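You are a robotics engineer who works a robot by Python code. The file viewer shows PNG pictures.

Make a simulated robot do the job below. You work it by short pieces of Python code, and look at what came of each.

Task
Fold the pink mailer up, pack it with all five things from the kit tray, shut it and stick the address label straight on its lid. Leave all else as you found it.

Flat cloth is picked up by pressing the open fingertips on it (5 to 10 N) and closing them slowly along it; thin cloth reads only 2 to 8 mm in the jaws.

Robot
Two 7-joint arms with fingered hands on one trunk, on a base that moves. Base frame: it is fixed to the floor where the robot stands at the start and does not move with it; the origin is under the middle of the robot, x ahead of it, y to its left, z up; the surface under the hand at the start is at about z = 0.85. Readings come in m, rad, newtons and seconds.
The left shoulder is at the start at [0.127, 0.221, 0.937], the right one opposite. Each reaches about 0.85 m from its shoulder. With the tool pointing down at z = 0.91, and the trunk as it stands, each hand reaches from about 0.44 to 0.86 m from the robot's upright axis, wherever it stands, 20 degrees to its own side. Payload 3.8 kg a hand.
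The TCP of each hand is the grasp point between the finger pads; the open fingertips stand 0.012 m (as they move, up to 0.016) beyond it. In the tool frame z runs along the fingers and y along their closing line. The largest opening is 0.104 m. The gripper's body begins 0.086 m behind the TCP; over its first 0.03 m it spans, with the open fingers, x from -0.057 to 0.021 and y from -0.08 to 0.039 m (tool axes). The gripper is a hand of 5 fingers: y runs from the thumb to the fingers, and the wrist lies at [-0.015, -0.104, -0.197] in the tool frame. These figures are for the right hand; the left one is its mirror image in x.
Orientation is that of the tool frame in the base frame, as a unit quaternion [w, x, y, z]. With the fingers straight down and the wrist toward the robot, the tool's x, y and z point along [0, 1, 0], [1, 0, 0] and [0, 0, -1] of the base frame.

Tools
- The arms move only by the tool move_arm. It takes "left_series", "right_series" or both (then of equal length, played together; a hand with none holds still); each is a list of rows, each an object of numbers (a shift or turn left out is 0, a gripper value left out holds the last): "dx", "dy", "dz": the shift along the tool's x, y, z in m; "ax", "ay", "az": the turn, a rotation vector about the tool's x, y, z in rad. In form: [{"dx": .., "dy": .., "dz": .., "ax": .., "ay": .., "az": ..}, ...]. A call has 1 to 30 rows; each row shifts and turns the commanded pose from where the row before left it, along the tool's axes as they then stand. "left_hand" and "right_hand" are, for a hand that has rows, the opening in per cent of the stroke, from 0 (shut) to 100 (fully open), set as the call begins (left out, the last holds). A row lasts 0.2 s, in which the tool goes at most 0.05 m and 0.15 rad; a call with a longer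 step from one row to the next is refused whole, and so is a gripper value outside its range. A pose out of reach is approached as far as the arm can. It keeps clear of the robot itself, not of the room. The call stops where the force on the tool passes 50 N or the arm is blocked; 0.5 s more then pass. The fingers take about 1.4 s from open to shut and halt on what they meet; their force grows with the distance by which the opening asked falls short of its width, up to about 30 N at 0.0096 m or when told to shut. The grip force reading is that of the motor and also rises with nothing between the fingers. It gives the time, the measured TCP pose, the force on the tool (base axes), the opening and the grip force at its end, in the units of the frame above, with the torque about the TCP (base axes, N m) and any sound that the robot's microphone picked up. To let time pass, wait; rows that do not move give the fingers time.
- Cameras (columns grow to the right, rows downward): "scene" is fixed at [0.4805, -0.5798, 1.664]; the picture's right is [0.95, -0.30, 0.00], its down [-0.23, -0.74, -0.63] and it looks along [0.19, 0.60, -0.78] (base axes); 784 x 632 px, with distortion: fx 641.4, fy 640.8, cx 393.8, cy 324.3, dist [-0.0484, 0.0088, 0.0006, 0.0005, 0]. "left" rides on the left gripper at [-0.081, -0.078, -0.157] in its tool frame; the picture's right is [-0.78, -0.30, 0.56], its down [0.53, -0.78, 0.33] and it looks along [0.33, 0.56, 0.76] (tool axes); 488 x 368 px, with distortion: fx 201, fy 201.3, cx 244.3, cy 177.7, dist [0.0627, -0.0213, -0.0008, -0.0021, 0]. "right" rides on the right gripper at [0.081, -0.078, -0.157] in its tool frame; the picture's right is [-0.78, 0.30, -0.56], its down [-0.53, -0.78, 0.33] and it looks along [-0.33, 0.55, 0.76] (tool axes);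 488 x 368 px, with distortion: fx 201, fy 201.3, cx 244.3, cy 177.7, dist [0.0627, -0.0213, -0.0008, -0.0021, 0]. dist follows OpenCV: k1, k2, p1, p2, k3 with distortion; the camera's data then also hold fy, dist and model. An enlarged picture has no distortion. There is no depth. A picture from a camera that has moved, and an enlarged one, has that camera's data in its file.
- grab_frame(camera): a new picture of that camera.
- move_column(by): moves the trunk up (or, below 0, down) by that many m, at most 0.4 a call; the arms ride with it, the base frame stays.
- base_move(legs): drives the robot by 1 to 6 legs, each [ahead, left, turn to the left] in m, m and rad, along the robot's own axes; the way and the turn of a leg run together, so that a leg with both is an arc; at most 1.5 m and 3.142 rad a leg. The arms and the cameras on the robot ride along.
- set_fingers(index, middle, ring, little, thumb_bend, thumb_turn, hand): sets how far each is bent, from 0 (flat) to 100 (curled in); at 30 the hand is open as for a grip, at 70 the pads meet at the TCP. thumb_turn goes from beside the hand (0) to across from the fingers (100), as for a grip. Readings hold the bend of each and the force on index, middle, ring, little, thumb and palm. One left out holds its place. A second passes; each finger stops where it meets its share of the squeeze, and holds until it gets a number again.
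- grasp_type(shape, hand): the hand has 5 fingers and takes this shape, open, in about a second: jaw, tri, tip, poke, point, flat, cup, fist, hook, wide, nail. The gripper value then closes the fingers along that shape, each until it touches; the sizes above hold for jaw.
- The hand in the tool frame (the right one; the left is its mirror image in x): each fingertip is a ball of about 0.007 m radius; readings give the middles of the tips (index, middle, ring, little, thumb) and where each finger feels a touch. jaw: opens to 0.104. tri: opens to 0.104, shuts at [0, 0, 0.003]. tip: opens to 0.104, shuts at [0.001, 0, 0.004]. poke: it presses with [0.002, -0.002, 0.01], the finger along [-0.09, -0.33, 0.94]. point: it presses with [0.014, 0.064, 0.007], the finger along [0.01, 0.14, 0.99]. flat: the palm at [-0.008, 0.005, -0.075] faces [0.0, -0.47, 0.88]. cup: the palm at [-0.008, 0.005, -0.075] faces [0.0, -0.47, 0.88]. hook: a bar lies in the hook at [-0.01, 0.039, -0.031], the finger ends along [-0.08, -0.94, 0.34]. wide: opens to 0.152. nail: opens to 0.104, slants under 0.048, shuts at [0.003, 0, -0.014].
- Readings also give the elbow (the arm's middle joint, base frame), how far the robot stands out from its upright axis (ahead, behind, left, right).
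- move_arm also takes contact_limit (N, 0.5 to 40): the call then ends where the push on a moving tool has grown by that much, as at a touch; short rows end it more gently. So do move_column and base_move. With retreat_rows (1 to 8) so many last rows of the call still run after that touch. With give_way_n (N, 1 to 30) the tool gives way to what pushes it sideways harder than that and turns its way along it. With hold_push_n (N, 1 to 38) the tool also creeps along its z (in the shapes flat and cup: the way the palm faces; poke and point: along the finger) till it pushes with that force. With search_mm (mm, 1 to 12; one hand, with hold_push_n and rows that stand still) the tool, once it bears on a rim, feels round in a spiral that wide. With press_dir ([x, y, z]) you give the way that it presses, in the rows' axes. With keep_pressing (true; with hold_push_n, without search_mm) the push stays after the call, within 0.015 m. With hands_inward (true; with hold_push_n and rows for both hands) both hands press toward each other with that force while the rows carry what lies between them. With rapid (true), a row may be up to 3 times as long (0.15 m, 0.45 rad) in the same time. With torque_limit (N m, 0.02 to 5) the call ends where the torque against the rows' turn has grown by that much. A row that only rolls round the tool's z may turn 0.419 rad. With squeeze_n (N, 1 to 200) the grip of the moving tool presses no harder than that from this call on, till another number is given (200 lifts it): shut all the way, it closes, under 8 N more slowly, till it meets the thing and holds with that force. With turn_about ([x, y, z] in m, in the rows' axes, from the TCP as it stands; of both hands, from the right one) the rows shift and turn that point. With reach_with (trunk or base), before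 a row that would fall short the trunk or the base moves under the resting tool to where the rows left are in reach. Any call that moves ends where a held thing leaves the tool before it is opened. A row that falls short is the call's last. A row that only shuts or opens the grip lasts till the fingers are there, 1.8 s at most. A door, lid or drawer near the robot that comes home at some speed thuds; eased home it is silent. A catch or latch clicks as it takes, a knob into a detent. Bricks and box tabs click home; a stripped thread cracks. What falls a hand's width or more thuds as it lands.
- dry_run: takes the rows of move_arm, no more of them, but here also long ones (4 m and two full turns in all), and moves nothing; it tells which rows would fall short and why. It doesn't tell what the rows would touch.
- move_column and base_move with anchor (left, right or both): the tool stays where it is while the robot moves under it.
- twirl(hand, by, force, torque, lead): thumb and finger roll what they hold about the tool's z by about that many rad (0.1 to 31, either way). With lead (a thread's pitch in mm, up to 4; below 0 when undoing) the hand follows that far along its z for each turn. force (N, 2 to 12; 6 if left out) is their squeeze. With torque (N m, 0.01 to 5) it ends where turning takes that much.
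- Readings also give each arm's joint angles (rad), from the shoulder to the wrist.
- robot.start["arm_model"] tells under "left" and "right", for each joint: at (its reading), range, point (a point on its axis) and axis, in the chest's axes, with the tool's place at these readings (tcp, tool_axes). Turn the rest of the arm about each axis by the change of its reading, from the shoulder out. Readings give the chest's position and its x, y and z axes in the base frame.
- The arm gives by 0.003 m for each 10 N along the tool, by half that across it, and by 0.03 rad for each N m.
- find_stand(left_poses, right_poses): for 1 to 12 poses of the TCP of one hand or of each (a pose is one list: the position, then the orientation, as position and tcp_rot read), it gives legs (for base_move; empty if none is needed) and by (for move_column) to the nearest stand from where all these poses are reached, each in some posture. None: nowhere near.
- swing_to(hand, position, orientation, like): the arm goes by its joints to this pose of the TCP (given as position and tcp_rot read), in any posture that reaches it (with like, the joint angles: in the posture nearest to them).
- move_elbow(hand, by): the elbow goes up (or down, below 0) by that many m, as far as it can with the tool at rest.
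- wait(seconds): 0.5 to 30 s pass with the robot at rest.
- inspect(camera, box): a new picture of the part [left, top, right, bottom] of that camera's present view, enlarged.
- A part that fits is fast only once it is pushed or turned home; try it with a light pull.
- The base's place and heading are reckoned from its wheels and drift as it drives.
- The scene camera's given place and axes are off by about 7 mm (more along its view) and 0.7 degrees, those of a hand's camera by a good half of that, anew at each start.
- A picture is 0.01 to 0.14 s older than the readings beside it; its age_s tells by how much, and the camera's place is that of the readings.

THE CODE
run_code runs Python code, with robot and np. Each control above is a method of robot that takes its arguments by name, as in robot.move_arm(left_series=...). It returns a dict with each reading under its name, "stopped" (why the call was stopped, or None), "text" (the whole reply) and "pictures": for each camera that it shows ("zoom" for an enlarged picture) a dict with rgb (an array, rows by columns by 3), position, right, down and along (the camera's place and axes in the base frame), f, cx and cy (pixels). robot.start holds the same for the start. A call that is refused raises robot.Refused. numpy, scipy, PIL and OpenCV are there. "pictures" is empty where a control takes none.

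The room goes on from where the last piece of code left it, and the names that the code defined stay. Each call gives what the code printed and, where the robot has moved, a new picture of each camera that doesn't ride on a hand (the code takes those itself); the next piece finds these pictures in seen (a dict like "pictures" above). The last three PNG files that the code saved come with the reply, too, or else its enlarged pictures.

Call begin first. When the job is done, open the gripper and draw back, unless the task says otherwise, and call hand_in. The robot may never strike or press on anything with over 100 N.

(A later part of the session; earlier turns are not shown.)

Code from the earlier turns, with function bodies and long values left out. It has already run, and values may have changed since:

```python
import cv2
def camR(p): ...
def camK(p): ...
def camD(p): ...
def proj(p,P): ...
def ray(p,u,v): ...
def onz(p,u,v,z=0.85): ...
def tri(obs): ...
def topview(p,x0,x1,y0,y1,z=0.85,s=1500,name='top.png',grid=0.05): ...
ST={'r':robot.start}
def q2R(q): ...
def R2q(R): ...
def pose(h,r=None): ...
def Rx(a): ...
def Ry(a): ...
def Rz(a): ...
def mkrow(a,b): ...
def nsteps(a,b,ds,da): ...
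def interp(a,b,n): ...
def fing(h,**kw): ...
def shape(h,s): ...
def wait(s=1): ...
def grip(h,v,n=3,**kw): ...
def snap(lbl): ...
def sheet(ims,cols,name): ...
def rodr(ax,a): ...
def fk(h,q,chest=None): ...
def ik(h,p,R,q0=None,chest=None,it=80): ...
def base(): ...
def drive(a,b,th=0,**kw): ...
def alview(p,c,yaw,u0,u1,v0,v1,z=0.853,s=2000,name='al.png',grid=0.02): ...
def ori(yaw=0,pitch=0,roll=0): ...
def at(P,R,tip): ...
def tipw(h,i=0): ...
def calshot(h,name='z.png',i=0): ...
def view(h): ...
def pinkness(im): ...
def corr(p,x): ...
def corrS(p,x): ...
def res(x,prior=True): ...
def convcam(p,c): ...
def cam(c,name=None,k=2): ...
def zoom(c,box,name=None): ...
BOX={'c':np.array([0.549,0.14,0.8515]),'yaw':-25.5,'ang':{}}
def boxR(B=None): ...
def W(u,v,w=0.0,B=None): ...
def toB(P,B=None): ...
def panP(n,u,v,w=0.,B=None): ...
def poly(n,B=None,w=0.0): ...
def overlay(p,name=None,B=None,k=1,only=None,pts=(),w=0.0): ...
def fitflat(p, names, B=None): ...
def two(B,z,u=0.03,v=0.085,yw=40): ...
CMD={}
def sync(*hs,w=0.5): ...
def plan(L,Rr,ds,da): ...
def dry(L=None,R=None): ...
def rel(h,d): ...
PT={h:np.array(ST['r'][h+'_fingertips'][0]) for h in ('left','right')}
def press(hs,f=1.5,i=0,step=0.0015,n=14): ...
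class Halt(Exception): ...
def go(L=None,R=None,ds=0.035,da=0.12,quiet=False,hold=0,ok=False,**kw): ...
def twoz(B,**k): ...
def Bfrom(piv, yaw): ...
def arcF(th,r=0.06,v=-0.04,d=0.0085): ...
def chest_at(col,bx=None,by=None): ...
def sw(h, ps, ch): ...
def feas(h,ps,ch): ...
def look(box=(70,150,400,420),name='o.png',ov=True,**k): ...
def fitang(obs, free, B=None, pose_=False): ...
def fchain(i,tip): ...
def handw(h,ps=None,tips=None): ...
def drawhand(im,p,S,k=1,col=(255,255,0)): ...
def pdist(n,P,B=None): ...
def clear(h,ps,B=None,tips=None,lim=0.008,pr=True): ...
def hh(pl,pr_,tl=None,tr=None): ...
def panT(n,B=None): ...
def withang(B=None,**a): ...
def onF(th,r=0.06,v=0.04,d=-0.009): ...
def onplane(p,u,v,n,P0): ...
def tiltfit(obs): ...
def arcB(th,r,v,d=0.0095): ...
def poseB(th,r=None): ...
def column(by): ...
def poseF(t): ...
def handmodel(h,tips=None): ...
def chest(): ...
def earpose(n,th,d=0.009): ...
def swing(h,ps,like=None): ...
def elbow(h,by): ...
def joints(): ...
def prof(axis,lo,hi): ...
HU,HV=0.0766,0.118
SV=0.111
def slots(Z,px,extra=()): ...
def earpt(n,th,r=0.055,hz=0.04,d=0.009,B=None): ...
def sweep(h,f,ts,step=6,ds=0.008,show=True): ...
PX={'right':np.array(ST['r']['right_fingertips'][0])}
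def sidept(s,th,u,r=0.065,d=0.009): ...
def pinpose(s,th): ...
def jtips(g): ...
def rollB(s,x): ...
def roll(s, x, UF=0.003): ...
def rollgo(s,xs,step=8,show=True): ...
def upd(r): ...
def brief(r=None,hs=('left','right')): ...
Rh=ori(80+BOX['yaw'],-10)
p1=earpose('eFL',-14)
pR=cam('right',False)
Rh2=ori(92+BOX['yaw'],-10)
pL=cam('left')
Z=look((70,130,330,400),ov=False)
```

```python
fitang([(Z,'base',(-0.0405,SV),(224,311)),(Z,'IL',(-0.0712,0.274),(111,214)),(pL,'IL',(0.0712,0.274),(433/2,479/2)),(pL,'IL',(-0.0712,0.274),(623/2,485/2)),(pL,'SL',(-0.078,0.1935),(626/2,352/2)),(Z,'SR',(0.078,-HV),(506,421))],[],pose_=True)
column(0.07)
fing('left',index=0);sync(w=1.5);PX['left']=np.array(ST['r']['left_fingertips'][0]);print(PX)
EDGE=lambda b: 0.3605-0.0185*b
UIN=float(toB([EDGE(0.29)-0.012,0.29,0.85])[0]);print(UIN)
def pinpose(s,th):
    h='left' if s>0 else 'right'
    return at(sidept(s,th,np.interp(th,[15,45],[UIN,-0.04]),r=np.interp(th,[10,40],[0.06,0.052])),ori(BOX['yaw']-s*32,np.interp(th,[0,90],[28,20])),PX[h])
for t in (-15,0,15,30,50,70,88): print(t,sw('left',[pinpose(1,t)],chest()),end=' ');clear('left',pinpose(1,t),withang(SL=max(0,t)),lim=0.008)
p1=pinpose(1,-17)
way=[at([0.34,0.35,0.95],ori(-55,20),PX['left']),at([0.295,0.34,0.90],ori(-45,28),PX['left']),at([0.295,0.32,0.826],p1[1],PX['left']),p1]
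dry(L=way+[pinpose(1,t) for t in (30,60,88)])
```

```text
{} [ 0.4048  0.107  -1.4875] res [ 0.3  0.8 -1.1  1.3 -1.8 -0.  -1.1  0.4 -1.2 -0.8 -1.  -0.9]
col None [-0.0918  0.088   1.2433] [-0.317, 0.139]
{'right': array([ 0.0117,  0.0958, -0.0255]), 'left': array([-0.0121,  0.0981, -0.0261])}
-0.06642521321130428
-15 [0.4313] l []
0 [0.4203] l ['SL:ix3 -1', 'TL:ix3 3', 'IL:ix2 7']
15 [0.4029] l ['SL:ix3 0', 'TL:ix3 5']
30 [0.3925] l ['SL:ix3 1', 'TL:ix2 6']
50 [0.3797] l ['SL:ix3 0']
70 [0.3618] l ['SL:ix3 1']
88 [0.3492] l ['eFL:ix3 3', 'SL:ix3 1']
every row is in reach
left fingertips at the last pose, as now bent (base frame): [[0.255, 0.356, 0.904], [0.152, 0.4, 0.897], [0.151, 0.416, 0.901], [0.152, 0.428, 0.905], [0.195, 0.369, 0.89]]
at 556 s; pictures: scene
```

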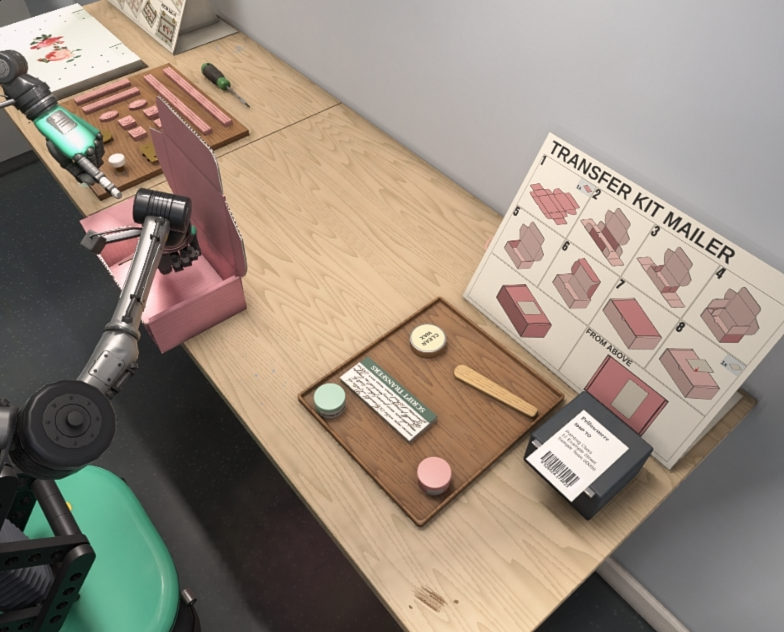

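```python
go(L=way,ds=0.025,hold=1)
Rh=ori(80+BOX['yaw'],-10)
go(R=at(W(0,0.03,0.011),Rh,PT['right']),ds=0.006,quiet=True);press(['right'],11,step=0.0015)
sweep('left',lambda t:pinpose(1,t),[-17,5,25,50,66])
overlay(cam('right',False),'o2.png',k=2,B=withang(SL=64),only=['base','SL','IL','fL']);Z=look((70,130,330,400),ov=False)
```

```text
L tip [0.3426 0.28   0.8243] err [-0.1 -1.1 -1. ] 0.004 F [-0.2 -0.6  0.6] gap 0.0464 ff [0.0, 0.0, 0.0, 0.1, 0.1, 0.1]
R tip [0.4046 0.1372 0.8601] err [-1.   1.3  7.9] 0.03 F [-1.2 -2.2 12.5] gap 0.0274 ff [12.1, 0.1, 0.0, 0.0, 0.0, 0.0]
5 F [-1.8 -0.4 -2.4] [1.5, 0.0, 0.0, 0.0, 0.0, 0.0] | other [-0.8 -2.5 11.1]
25 F [ 0.2  2.4 -2.7] [2.7, 0.1, 0.0, 0.0, 0.0, 0.1] | other [-0.6 -3.5 11.3]
50 F [ 1.1  2.2 -0.7] [2.2, 0.0, 0.0, 0.1, 0.0, 0.0] | other [-1.3 -4.1 11.4]
66 F [ 1.3  2.4 -1.1] [2.4, 0.0, 0.0, 0.0, 0.0, 0.0] | other [-0.8 -3.3 12.6]
at 572 s; pictures: scene, o2.png, o.png
```

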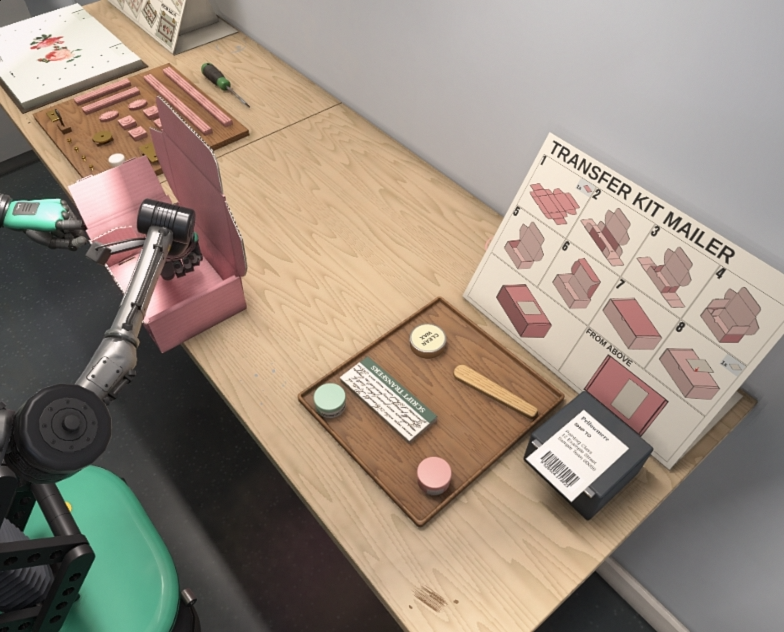

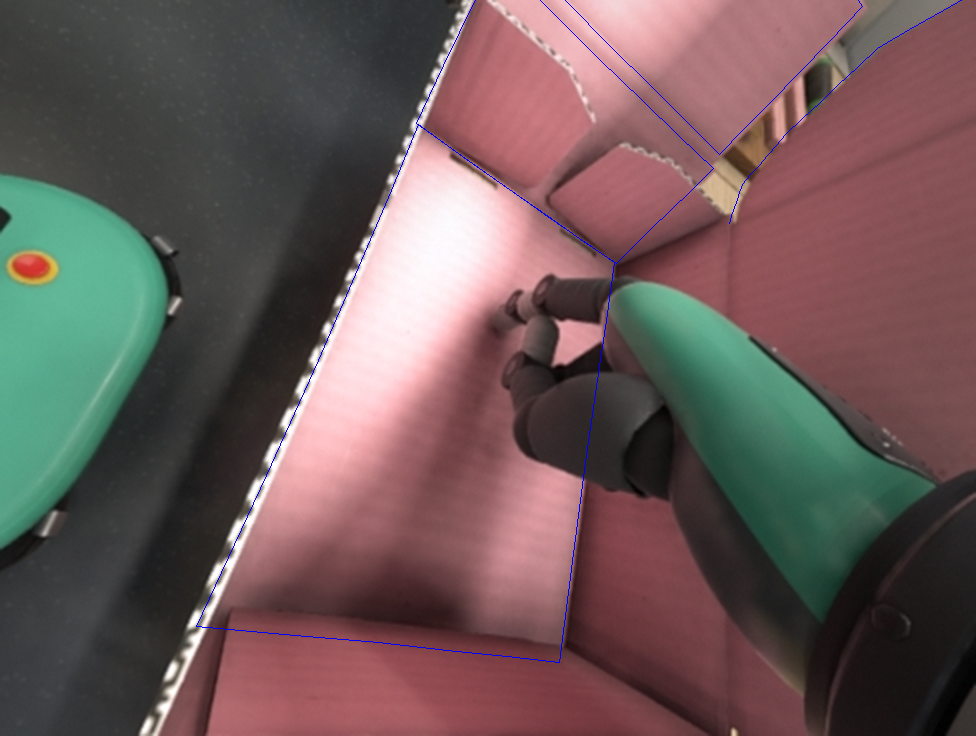

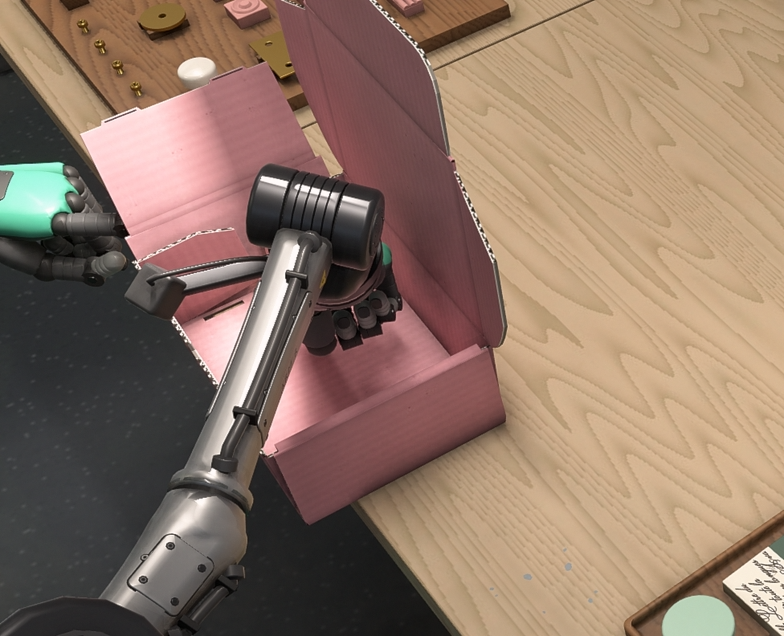

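```python
sweep('left',lambda t:pinpose(1,t),[66,80,89])
overlay(cam('right',False),'o2.png',k=2,B=withang(SL=88),only=['base','SL','IL','fL'])
sweep('left',lambda t:pinpose(1,t),[89,70,42],step=10)
BOX['ang']['SL']=59
go(L=[rel('left',[-0.035,0.03,0.0]),at([0.33,0.40,0.98],ori(-55,15),PX['left']),(np.array([0.385,0.44,1.05]),ori(-80,10))],ds=0.025,quiet=True)
shape('left','jaw');sync('left',w=1)
for v in (0.0,-0.01):
    hp=at(W(0,v,0.008),Rh,PT['right']);clear('right',hp,lim=0.015)
for x in (-43,-30,0,45,75,90,120,150,180):
    ps,g,tp,B=roll(1,x); print(x,round(g),ps[0]+ps[1]@tp[4],sw('left',[ps],chest()),hh(ps,hp,tl=tp),end=' ');clear('left',ps,B,tp,lim=0.005)
dry(L=[roll(1,x)[0] for x in (-43,0,45,90,120,150,180)])
Z=look((50,130,330,400));joints()
```

```text
80 F [ 0.5  2.8 -0.6] [2.3, 0.1, 0.0, 0.0, 0.1, 0.1] | other [-0.3 -3.7 11.1]
89 F [0.7 1.9 0.3] [1.6, 0.0, 0.0, 0.0, 0.0, 0.0] | other [-0.5 -3.2 10.9]
70 F [-0.   1.5  0.6] [1.0, 0.0, 0.0, 0.1, 0.1, 0.0] | other [-0.4 -3.6 11.4]
42 F [-0.4 -0.3 -0.6] [0.0, 0.0, 0.0, 0.0, 0.0, 0.0] | other [-0.1 -2.9 11.5]
r ['base:ix3 -0', 'lid:palm 13', 'table:ix3 3']
r ['base:ix3 -0', 'lid:palm 13', 'IR:lt2 15', 'table:ix3 3']
-43 100 [0.4061 0.4328 0.8971] [0.5731] (0.217, 'md3', 'ix1') l ['IL:md3 -9']
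-30 100 [0.4054 0.4084 0.9158] [0.558] (0.199, 'md3', 'ix1') l ['IL:md2 -10']
0 100 [0.4036 0.3391 0.9345] [0.5298] (0.146, 'md3', 'ix1') l ['IL:md3 1']
45 100 [0.4026 0.2983 0.932 ] [0.5129] (0.103, 'md3', 'ix1') l ['IL:md3 1']
75 72 [0.4002 0.2491 0.9105] [0.5218] (0.073, 'md3', 'ix1') l ['IL:md3 1']
90 64 [0.4    0.2368 0.9028] [0.5214] (0.062, 'md3', 'ix1') l ['eFL:th3 2', 'SL:th3 3', 'IL:md3 1']
120 53 [0.4001 0.2353 0.8928] [0.5096] (0.046, 'md2', 'ix1') l ['eFL:th3 1', 'SL:th3 2', 'IL:md3 1']
150 33 [0.4001 0.2348 0.8862] [0.5015] (0.047, 'md1', 'ix1') l ['eFL:th3 0', 'SL:th3 1', 'IL:ix3 0']
180 7 [0.4003 0.2334 0.8791] [0.4991] (0.06, 'md1', 'ix2') l ['eFL:th3 -1', 'SL:th3 -0', 'IL:ix3 -1']
every row is in reach
left fingertips at the last pose, as now bent (base frame): [[0.3, 0.304, 0.871], [0.318, 0.305, 0.87], [0.333, 0.31, 0.873], [0.346, 0.319, 0.891], [0.266, 0.412, 0.885]]
left [0.709, 0.974, -0.248, 1.41, 1.81, -1.7, -1.197] [0.0675 0.5466 1.1275]
right [0.848, 0.393, -0.956, 1.449, 1.11, -1.262, -0.604] [ 0.1601 -0.221   1.0615]
at 584 s; pictures: scene, o2.png, o.png
```

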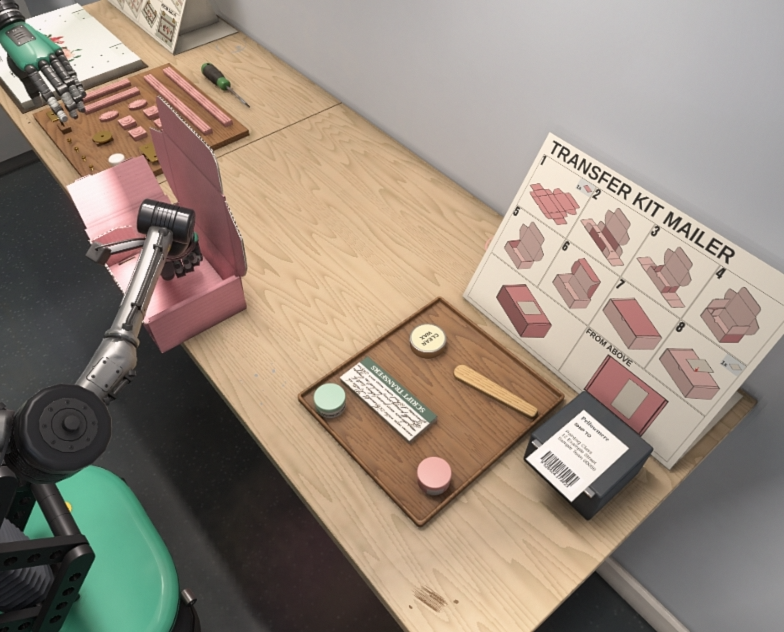

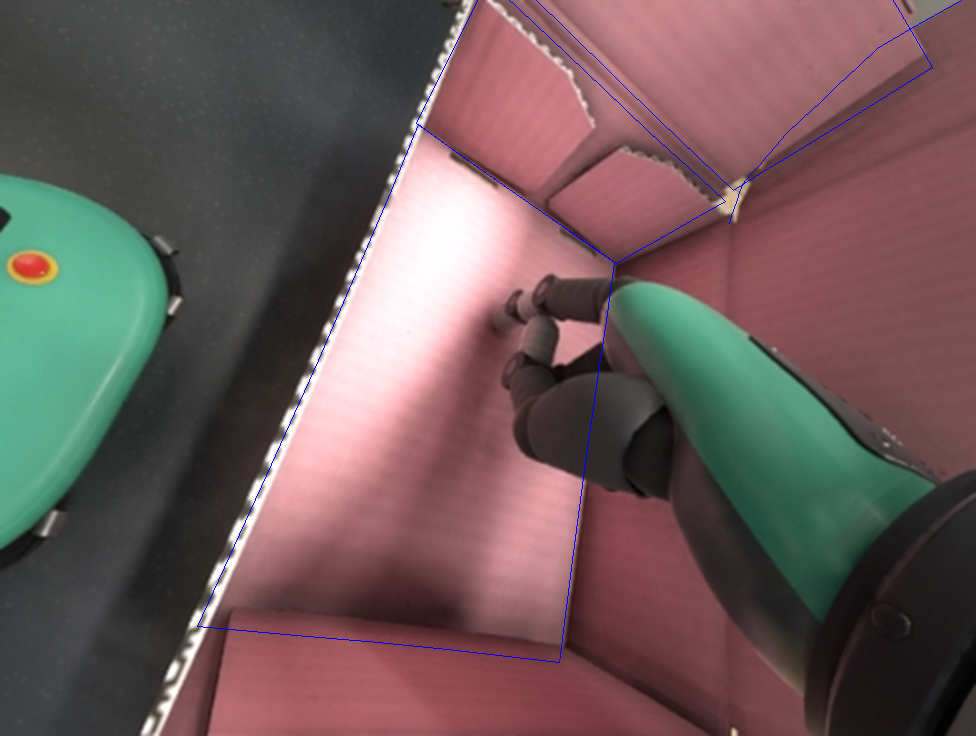

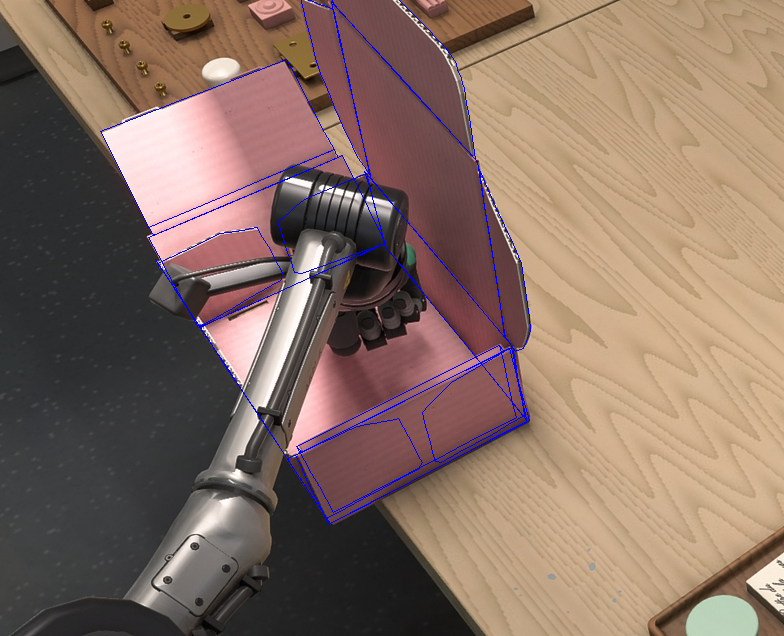

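```python
go(R=[rel('right',[0,0,0.02]),at(W(0.0,-0.005,0.025),Rh,PT['right']),at(W(0.0,-0.005,0.011),Rh,PT['right'])],ds=0.012,quiet=True);press(['right'],10,step=0.0015)
ps=roll(1,-43)[0]
go(L=[(ps[0]+[0,0.015,0.05],ps[1]),(ps[0]+[0,0.008,0.004],ps[1])],ds=0.02)
rollgo(1,[-43,-20,0,25,45])
overlay(cam('right',False),'o1.png',k=2,B=rollB(1,45),only=['base','SL','IL','fL'])
rollgo(1,[45,55,63,70,77,85,93,101,110],step=4)
overlay(cam('right',False),'o2.png',k=2,B=rollB(1,110),only=['base','SL','IL','fL']);cam('left');
```

```text
R tip [0.4033 0.1013 0.8596] err [-1.2  0.1  6. ] 0.026 F [ 0.6 -3.1 10.6] gap 0.0276 ff [10.7, 0.0, 0.0, 0.0, 0.1, 0.0]
L tip [0.3964 0.3393 0.9458] err [-1.   1.7 -2. ] 0.003 F [ 0.4 -1.   0.1] gap 0.1032 ff [0.0, 0.0, 0.0, 0.0, 0.1, 0.0]
-20 F [-0.6  0.4 -0.2] gap 0.1032 [0.0, 0.3, 0.1, 0.0, 0.1, 0.0] | other [ 0.6 -2.8 10.3] []
0 F [ 0.1  0.2 -0.7] gap 0.1032 [0.0, 0.5, 0.1, 0.0, 0.0, 0.0] | other [-0.2 -3.2 11.4] []
25 F [0.1 1.4 2.1] gap 0.1032 [0.1, 1.5, 0.0, 0.0, 0.0, 0.1] | other [ 0.1 -3.2 10.8] []
45 F [0.  2.2 0.9] gap 0.1025 [0.0, 2.5, 0.1, 0.0, 0.0, 0.1] | other [-0.3 -2.8 10.6] []
55 F [-0.3  1.9  1.6] gap 0.0953 [0.0, 2.3, 0.0, 0.1, 0.0, 0.0] | other [-0.9 -2.7  9.9] []
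63 F [-0.3  0.8  2.6] gap 0.092 [0.0, 2.2, 0.1, 0.0, 0.1, 0.1] | other [-1.6 -3.9 11.1] []
70 F [ 0.3 -0.4  1.8] gap 0.0808 [0.0, 1.8, 0.0, 0.1, 0.0, 0.1] | other [-0.6 -2.2 10.3] []
77 F [-0.5  0.6  1.4] gap 0.0726 [0.0, 2.1, 0.0, 0.0, 0.0, 0.0] | other [-0.2 -3.2 10.4] []
85 F [-0.4  0.9  1.1] gap 0.0684 [0.1, 1.6, 0.0, 0.0, 0.0, 0.0] | other [-0.2 -3.   9.8] []
93 F [0.3 1.2 1.6] gap 0.0654 [0.0, 1.8, 0.1, 0.1, 0.0, 0.1] | other [-0.9 -3.3  9.6] []
101 F [-0.3  0.4  1.3] gap 0.0638 [0.1, 1.6, 0.0, 0.0, 0.0, 0.1] | other [ 0.4 -3.2 10.2] []
110 F [-0.9 -0.7  1.7] gap 0.061 [0.3, 1.2, 0.0, 0.1, 0.1, 0.1] | other [-0.3 -3.2 10.5] []
at 608 s; pictures: scene, o1.png, o2.png, left.png
```

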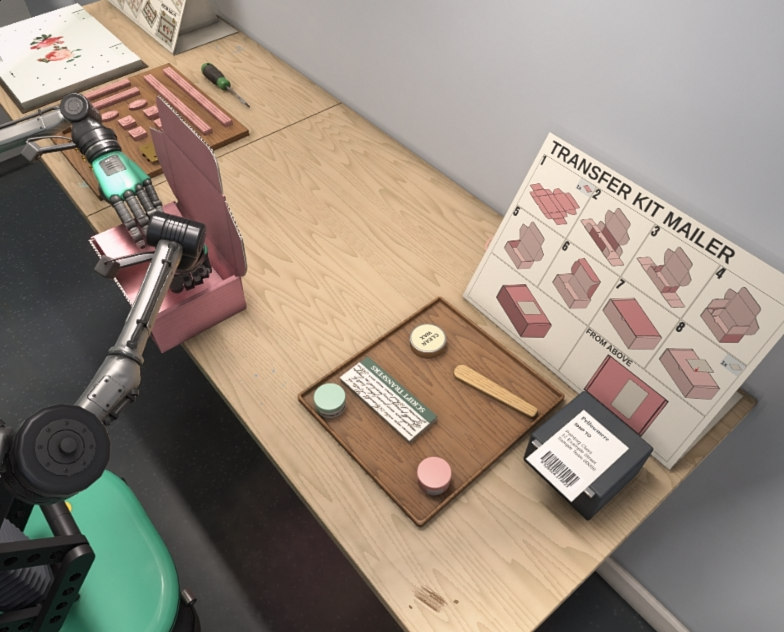

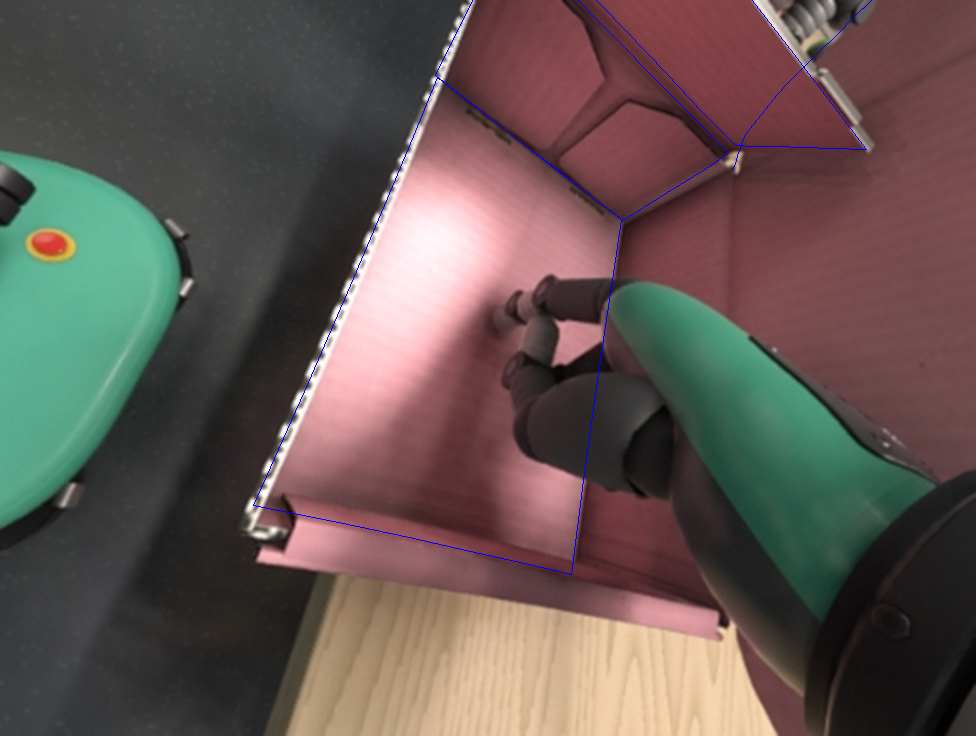

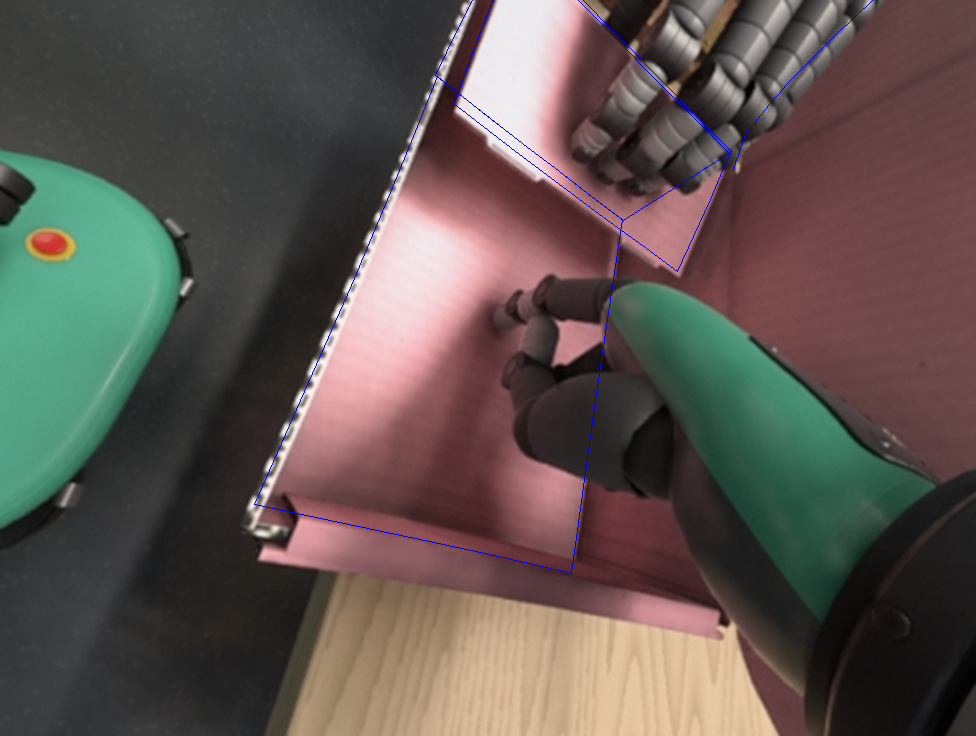

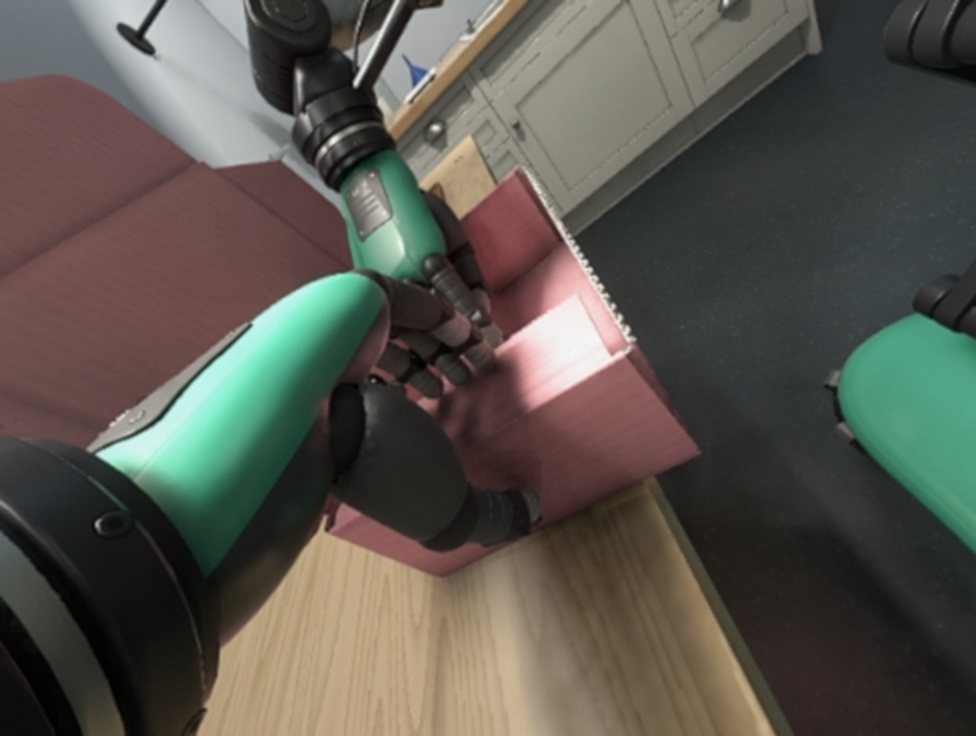

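```python
rollgo(1,[110,119,128,137,146,155,164,170,176,180],step=4)
grip('left',0,5);brief()
zoom('right',(200,10,340,130),'o1.png')
grip('left',14,4);brief()
grip('left',24,4);brief()
zoom('right',(200,10,340,130),'o2.png');
```

```text
119 F [-0.4 -1.3  1.9] gap 0.0559 [0.5, 1.1, 0.0, 0.1, 0.1, 0.1] | other [ 0.1 -3.4 11.3] []
128 F [-0.9 -1.2  1.6] gap 0.0514 [0.7, 1.4, 0.0, 0.0, 0.1, 0.0] | other [ 0.  -3.1 10.7] []
137 F [-0.1  0.3  1.3] gap 0.0404 [1.6, 1.0, 0.1, 0.0, 3.1, 0.1] | other [-0.2 -2.2 11. ] []
146 F [ 1.4 -0.5  1.6] gap 0.0358 [1.5, 0.5, 0.0, 0.0, 1.1, 0.1] | other [-0.9 -2.1 11. ] []
155 F [-0.7  1.2  3. ] gap 0.0265 [1.4, 0.5, 0.1, 0.0, 3.5, 0.1] | other [-0.2 -2.8  9.8] []
164 F [ 1.7 -1.   4.7] gap 0.0232 [7.0, 3.9, 0.4, 0.1, 10.0, 0.0] | other [ 0.8 -2.3 10.1] []
170 F [ 1.9 -3.6  5.6] gap 0.0211 [10.3, 6.9, 1.8, 0.1, 14.5, 0.0] | other [ 0.  -2.9 10.9] []
176 F [ 0.8 -4.1  7.9] gap 0.0181 [15.3, 7.3, 1.8, 0.0, 19.7, 0.0] | other [ 0.5 -2.5 10.1] []
180 F [ 0.1 -2.7  9. ] gap 0.0177 [16.0, 7.0, 2.7, 0.1, 21.7, 0.0] | other [ 0.  -2.7  8.7] []
  [619] heard: click, click
L tip [0.3931 0.2129 0.8791] err [-0.2  2.5  2.2] 0.007 F [1.1 0.9 6.2] gap 0.0128 ff [12.9, 6.4, 2.0, 0.0, 22.8, 0.1]
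R tip [0.4026 0.1018 0.8595] err [-1.5  0.2  5.9] 0.026 F [ 0.8 -3.6  9.8] gap 0.0279 ff [9.9, 0.1, 0.0, 0.1, 0.0, 0.0]
  [621] heard: click, click
L tip [0.3929 0.2124 0.8799] err [-0.6  3.3  2.7] 0.006 F [-0.4 -0.6 -1.1] gap 0.0154 ff [0.3, 0.1, 0.0, 0.1, 0.1, 0.1]
R tip [0.4028 0.1018 0.8593] err [-1.2  0.2  5.8] 0.024 F [-0.4 -2.  10.3] gap 0.0279 ff [10.0, 0.0, 0.1, 0.0, 0.0, 0.1]
L tip [0.3918 0.2063 0.8781] err [-0.7  3.5  2.8] 0.006 F [ 0.7 -0.7 -0.2] gap 0.023 ff [0.0, 0.0, 0.0, 0.0, 0.0, 0.0]
R tip [0.4027 0.1017 0.8593] err [-1.2  0.1  5.8] 0.024 F [-0.4 -3.  10.2] gap 0.0279 ff [10.3, 0.1, 0.0, 0.0, 0.1, 0.1]
at 623 s; pictures: scene, o1.png, o2.png
```

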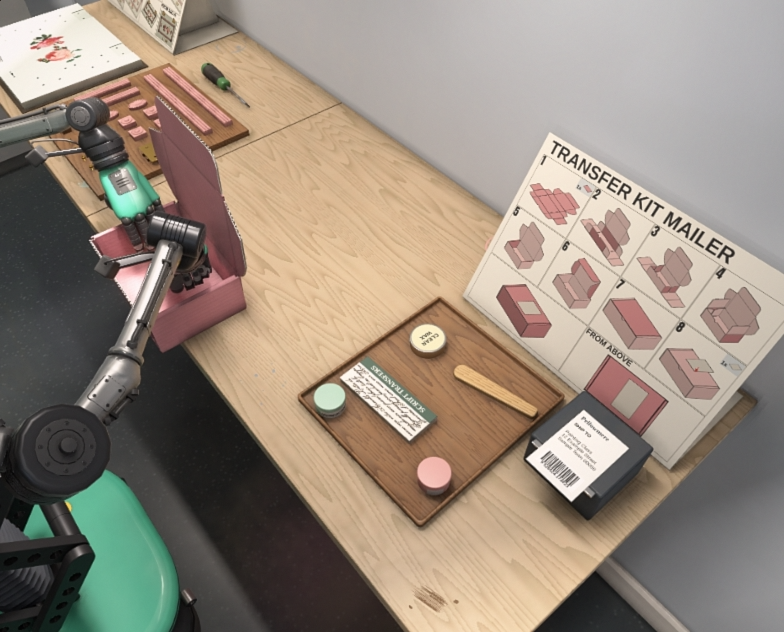

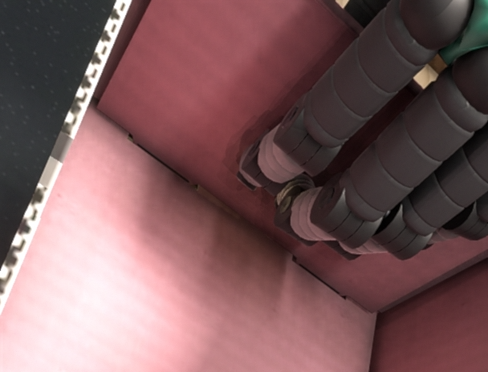

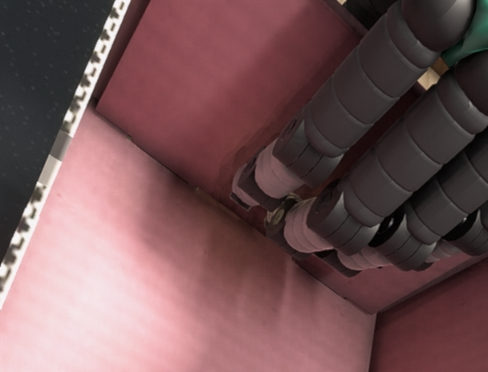

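```python
BOX['ang'].update(SL=90,TL=90,IL=90)
sync('left')
go(R=[rel('right',[0,0,0.04]),rel('right',[-0.01,-0.01,0.13]),(np.array([0.42,-0.27,1.05]),ori(30,0))],ds=0.025,quiet=True)
grip('left',30,3)
column(-0.13);joints()
Rg=ori(-90+BOX['yaw'],-5)
go(L=(W(-0.008,0.1148,0.035),Rg),ds=0.005,hold=1)
grip('left',0,4,squeeze_n=8);brief(hs=['left'])
pc=CMD['left']; tgt=np.array([0.52,-0.02,0.8515]); Rd=Rz(-BOX['yaw'])
pt=(tgt+Rd@(pc[0]-BOX['c']),Rd@pc[1])
dry(L=pt)
```

```text
col None [-0.0532  0.0889  1.1116] [-0.187, 0.27]
left [0.972, 0.641, -0.576, 1.794, 1.429, -1.707, -0.785] [0.1693 0.472  0.9537]
right [0.962, 1.285, -0.208, 1.829, 1.58, -1.538, -0.117] [ 0.0747 -0.412   1.0628]
L tip [0.3934 0.1987 0.882 ] err [-0.1 -0.7  1.6] 0.008 F [ 0.1  0.6 -0.5] gap 0.029 ff [0.0, 0.1, 0.0, 0.0, 0.1, 0.0]
L tip [0.3927 0.2127 0.8833] err [-0.1 -0.8  1.3] 0.005 F [-0.3 -0.1  0.5] gap 0.0032 ff [3.8, 2.7, 1.4, 0.4, 8.3, 0.1]
every row is in reach
left fingertips at the last pose, as now bent (base frame): [[0.438, 0.269, 0.882], [0.454, 0.276, 0.882], [0.468, 0.283, 0.885], [0.482, 0.288, 0.898], [0.436, 0.29, 0.885]]
at 635 s; pictures: scene
```

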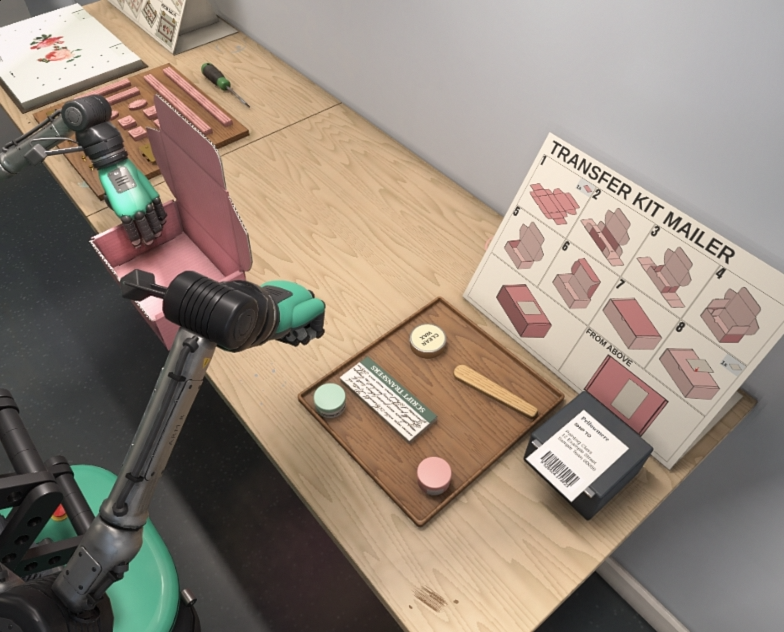

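```python
go(L=pt,ds=0.012,hold=1)
grip('left',30,3);sync('left')
go(L=[rel('left',[0,0,0.08]),rel('left',[-0.04,0.08,0.16])],ds=0.02,quiet=True)
BOX.update(c=tgt.copy(),yaw=0.0)
Z=look((150,130,400,400));pR=cam('right');joints()
```

```text
L tip [0.5052 0.0869 0.882 ] err [-0.   0.7 -0. ] 0.006 F [-1.1  1.3  1. ] gap 0.0032 ff [4.1, 2.3, 1.2, 0.1, 7.9, 0.0]
left [1.541, 0.387, -0.721, 1.314, 1.531, -1.829, -0.71] [0.2582 0.4067 1.0675]
right [0.962, 1.285, -0.208, 1.829, 1.58, -1.539, -0.117] [ 0.0742 -0.4089  1.0614]
at 643 s; pictures: scene, o.png, right.png
```

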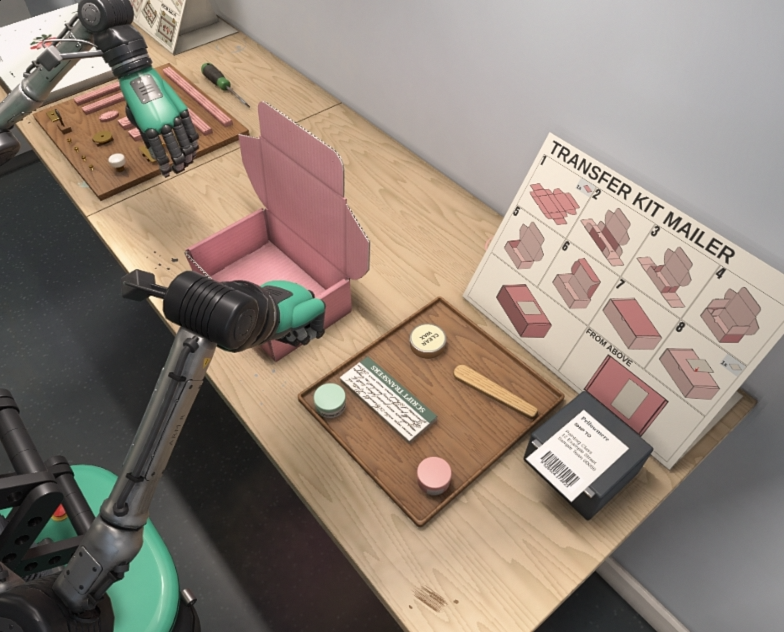

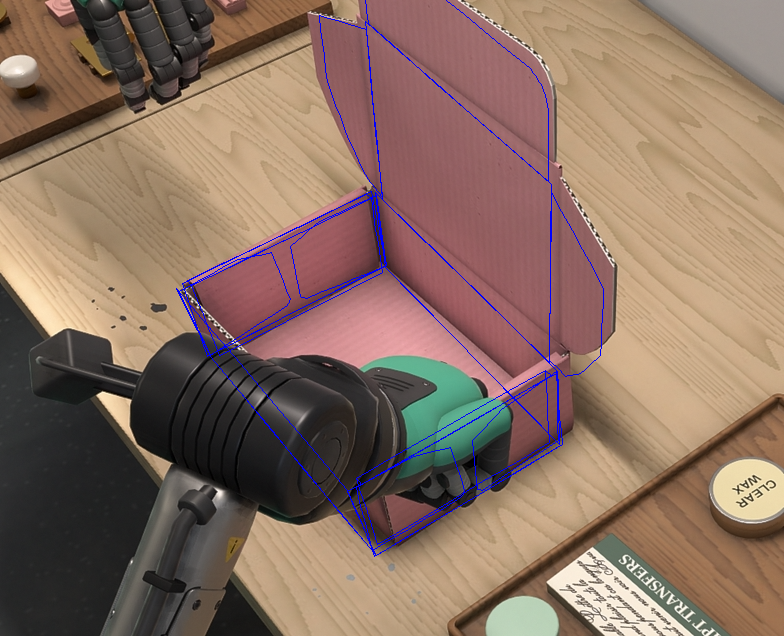

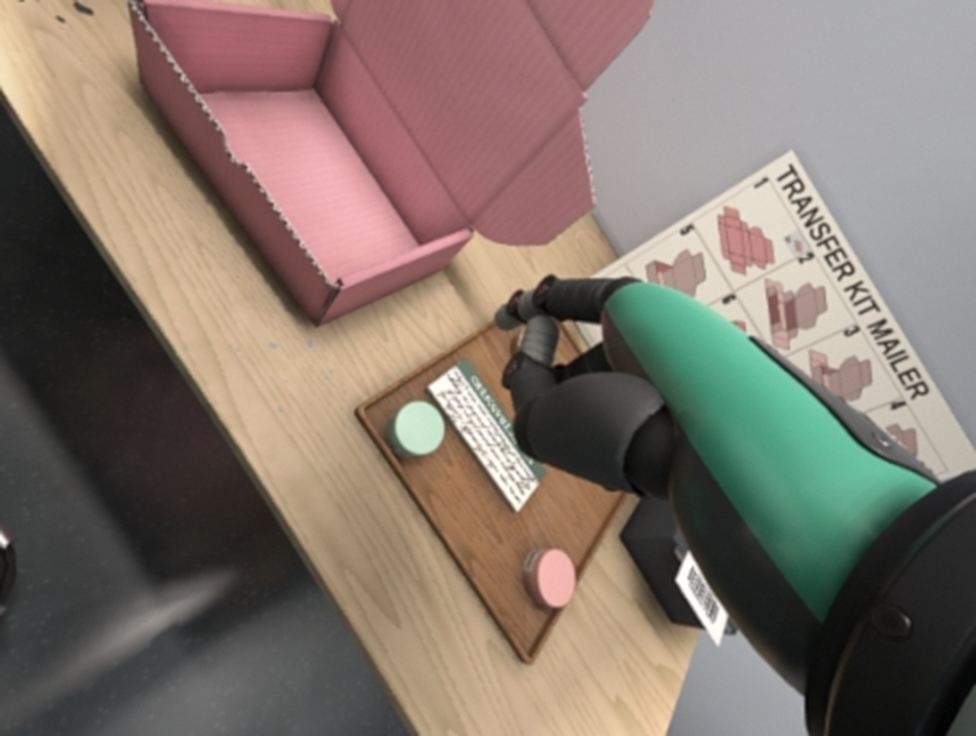

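```python
go(L=(np.array([0.42,0.40,1.06]),ori(-40,0)),R=(np.array([0.44,-0.2,1.07]),ori(20,0)),quiet=True)
shape('right','tri');shape('left','point');fing('left',thumb_bend=100,thumb_turn=100)
drive(-0.03,-0.115,base()[2]);sync();joints()
pR=cam('right');pL=cam('left');S=cam('scene',False)
```

```text
base [-0.0291 -0.1126  0.6599] None
left [1.148, 1.1, -0.328, 1.81, 1.56, -1.648, -0.168] [0.1644 0.3631 1.0458]
right [1.23, 1.063, -0.407, 1.897, 1.326, -1.676, 0.244] [ 0.1894 -0.582   1.0504]
at 652 s; pictures: scene, right.png, left.png
```

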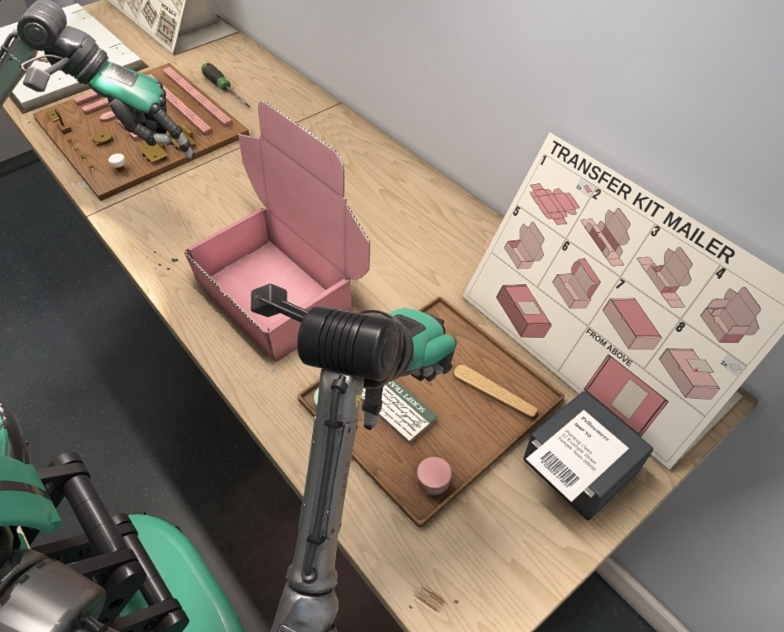

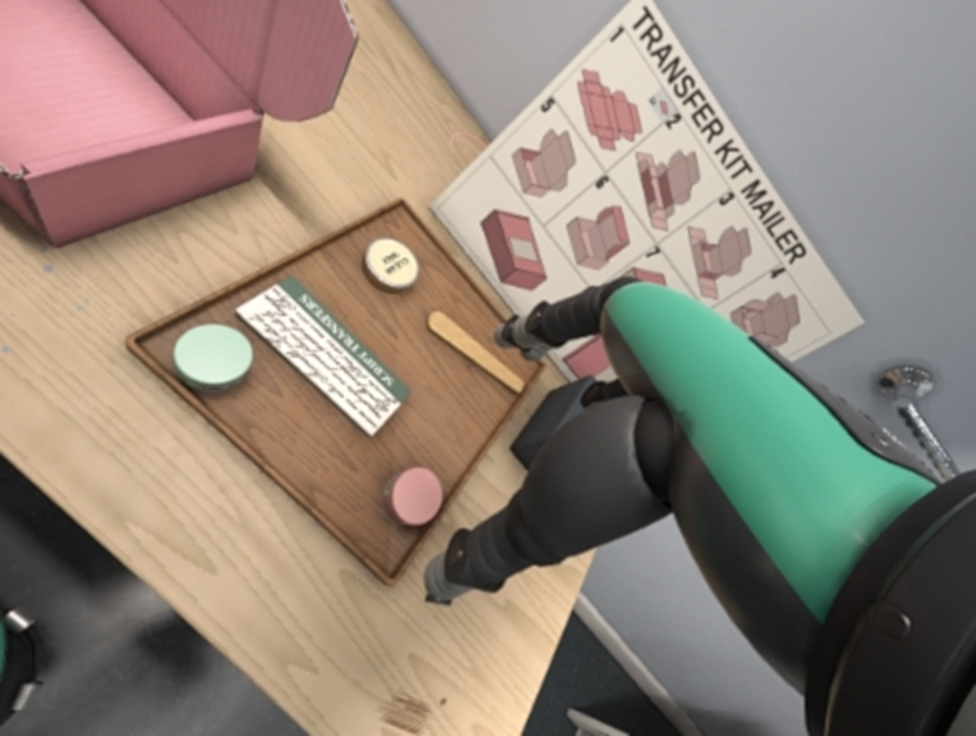

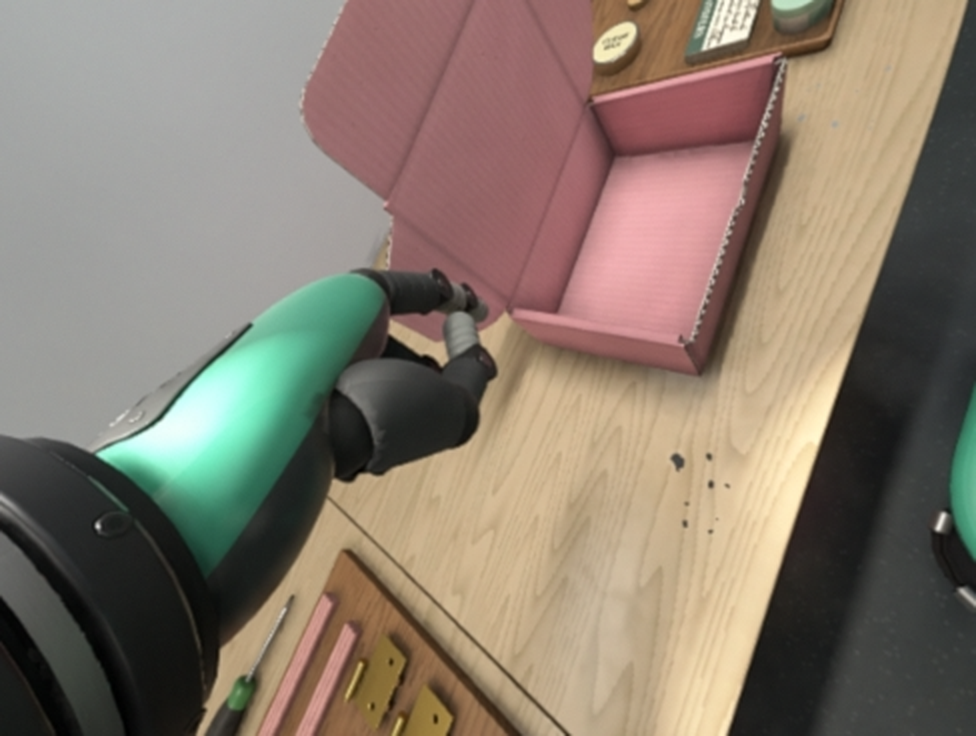

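```python
def gray(im):
    g=np.asarray(im).astype(np.float32).mean(-1); return cv2.GaussianBlur(g,(0,0),1.5)-cv2.GaussianBlur(g,(0,0),12)
def match(pa,pb,x,y,z=0.85,w=0.03,m=0.018,s=2000):
    A=gray(topview(pa,x-w,x+w,y-w,y+w,z=z,s=s,name=None,grid=0));Bq=gray(topview(pb,x-w-m,x+w+m,y-w-m,y+w+m,z=z,s=s,name=None,grid=0))
    n=cv2.matchTemplate(Bq,A,cv2.TM_CCOEFF_NORMED); j=np.unravel_index(n.argmax(),n.shape)
    return np.array([m-j[0]/s,m-j[1]/s]),float(n.max())
def szoom(P,w=70):
    uv=proj(cam('scene',False),P)[0]; return zoom('scene',[max(0,uv[0]-w),max(0,uv[1]-w*0.8),min(784,uv[0]+w),min(632,uv[1]+w*0.8)])
MARKS={'spots':onz(S,167,262),'mark':onz(S,430,598),'blue':onz(S,270,372)}
MZ={k:szoom(v) for k,v in MARKS.items()}
print(MARKS)
PAIRS=[]
for k,p in (('spots',pL),('mark',pR),('blue',pR),('blue',pL)):
    d,sc_=match(MZ[k],p,*MARKS[k][:2]); print(k,d,sc_)
    if sc_>0.55: PAIRS.append((MARKS[k][:2]+d,MARKS[k][:2]))
```

```text
{'spots': array([0.4238, 0.1738, 0.85  ]), 'mark': array([ 0.414 , -0.5626,  0.85  ]), 'blue': array([ 0.4414, -0.1497,  0.85  ])}
spots [-0.001   0.0005] 0.9580733180046082
mark [-0.0005  0.001 ] 0.2769741117954254
blue [0.0005 0.0005] 0.33312252163887024
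blue [-0.002   0.0045] 0.38485413789749146
at 652 s; pictures: 713_zoom.png, 715_zoom.png, 717_zoom.png
```

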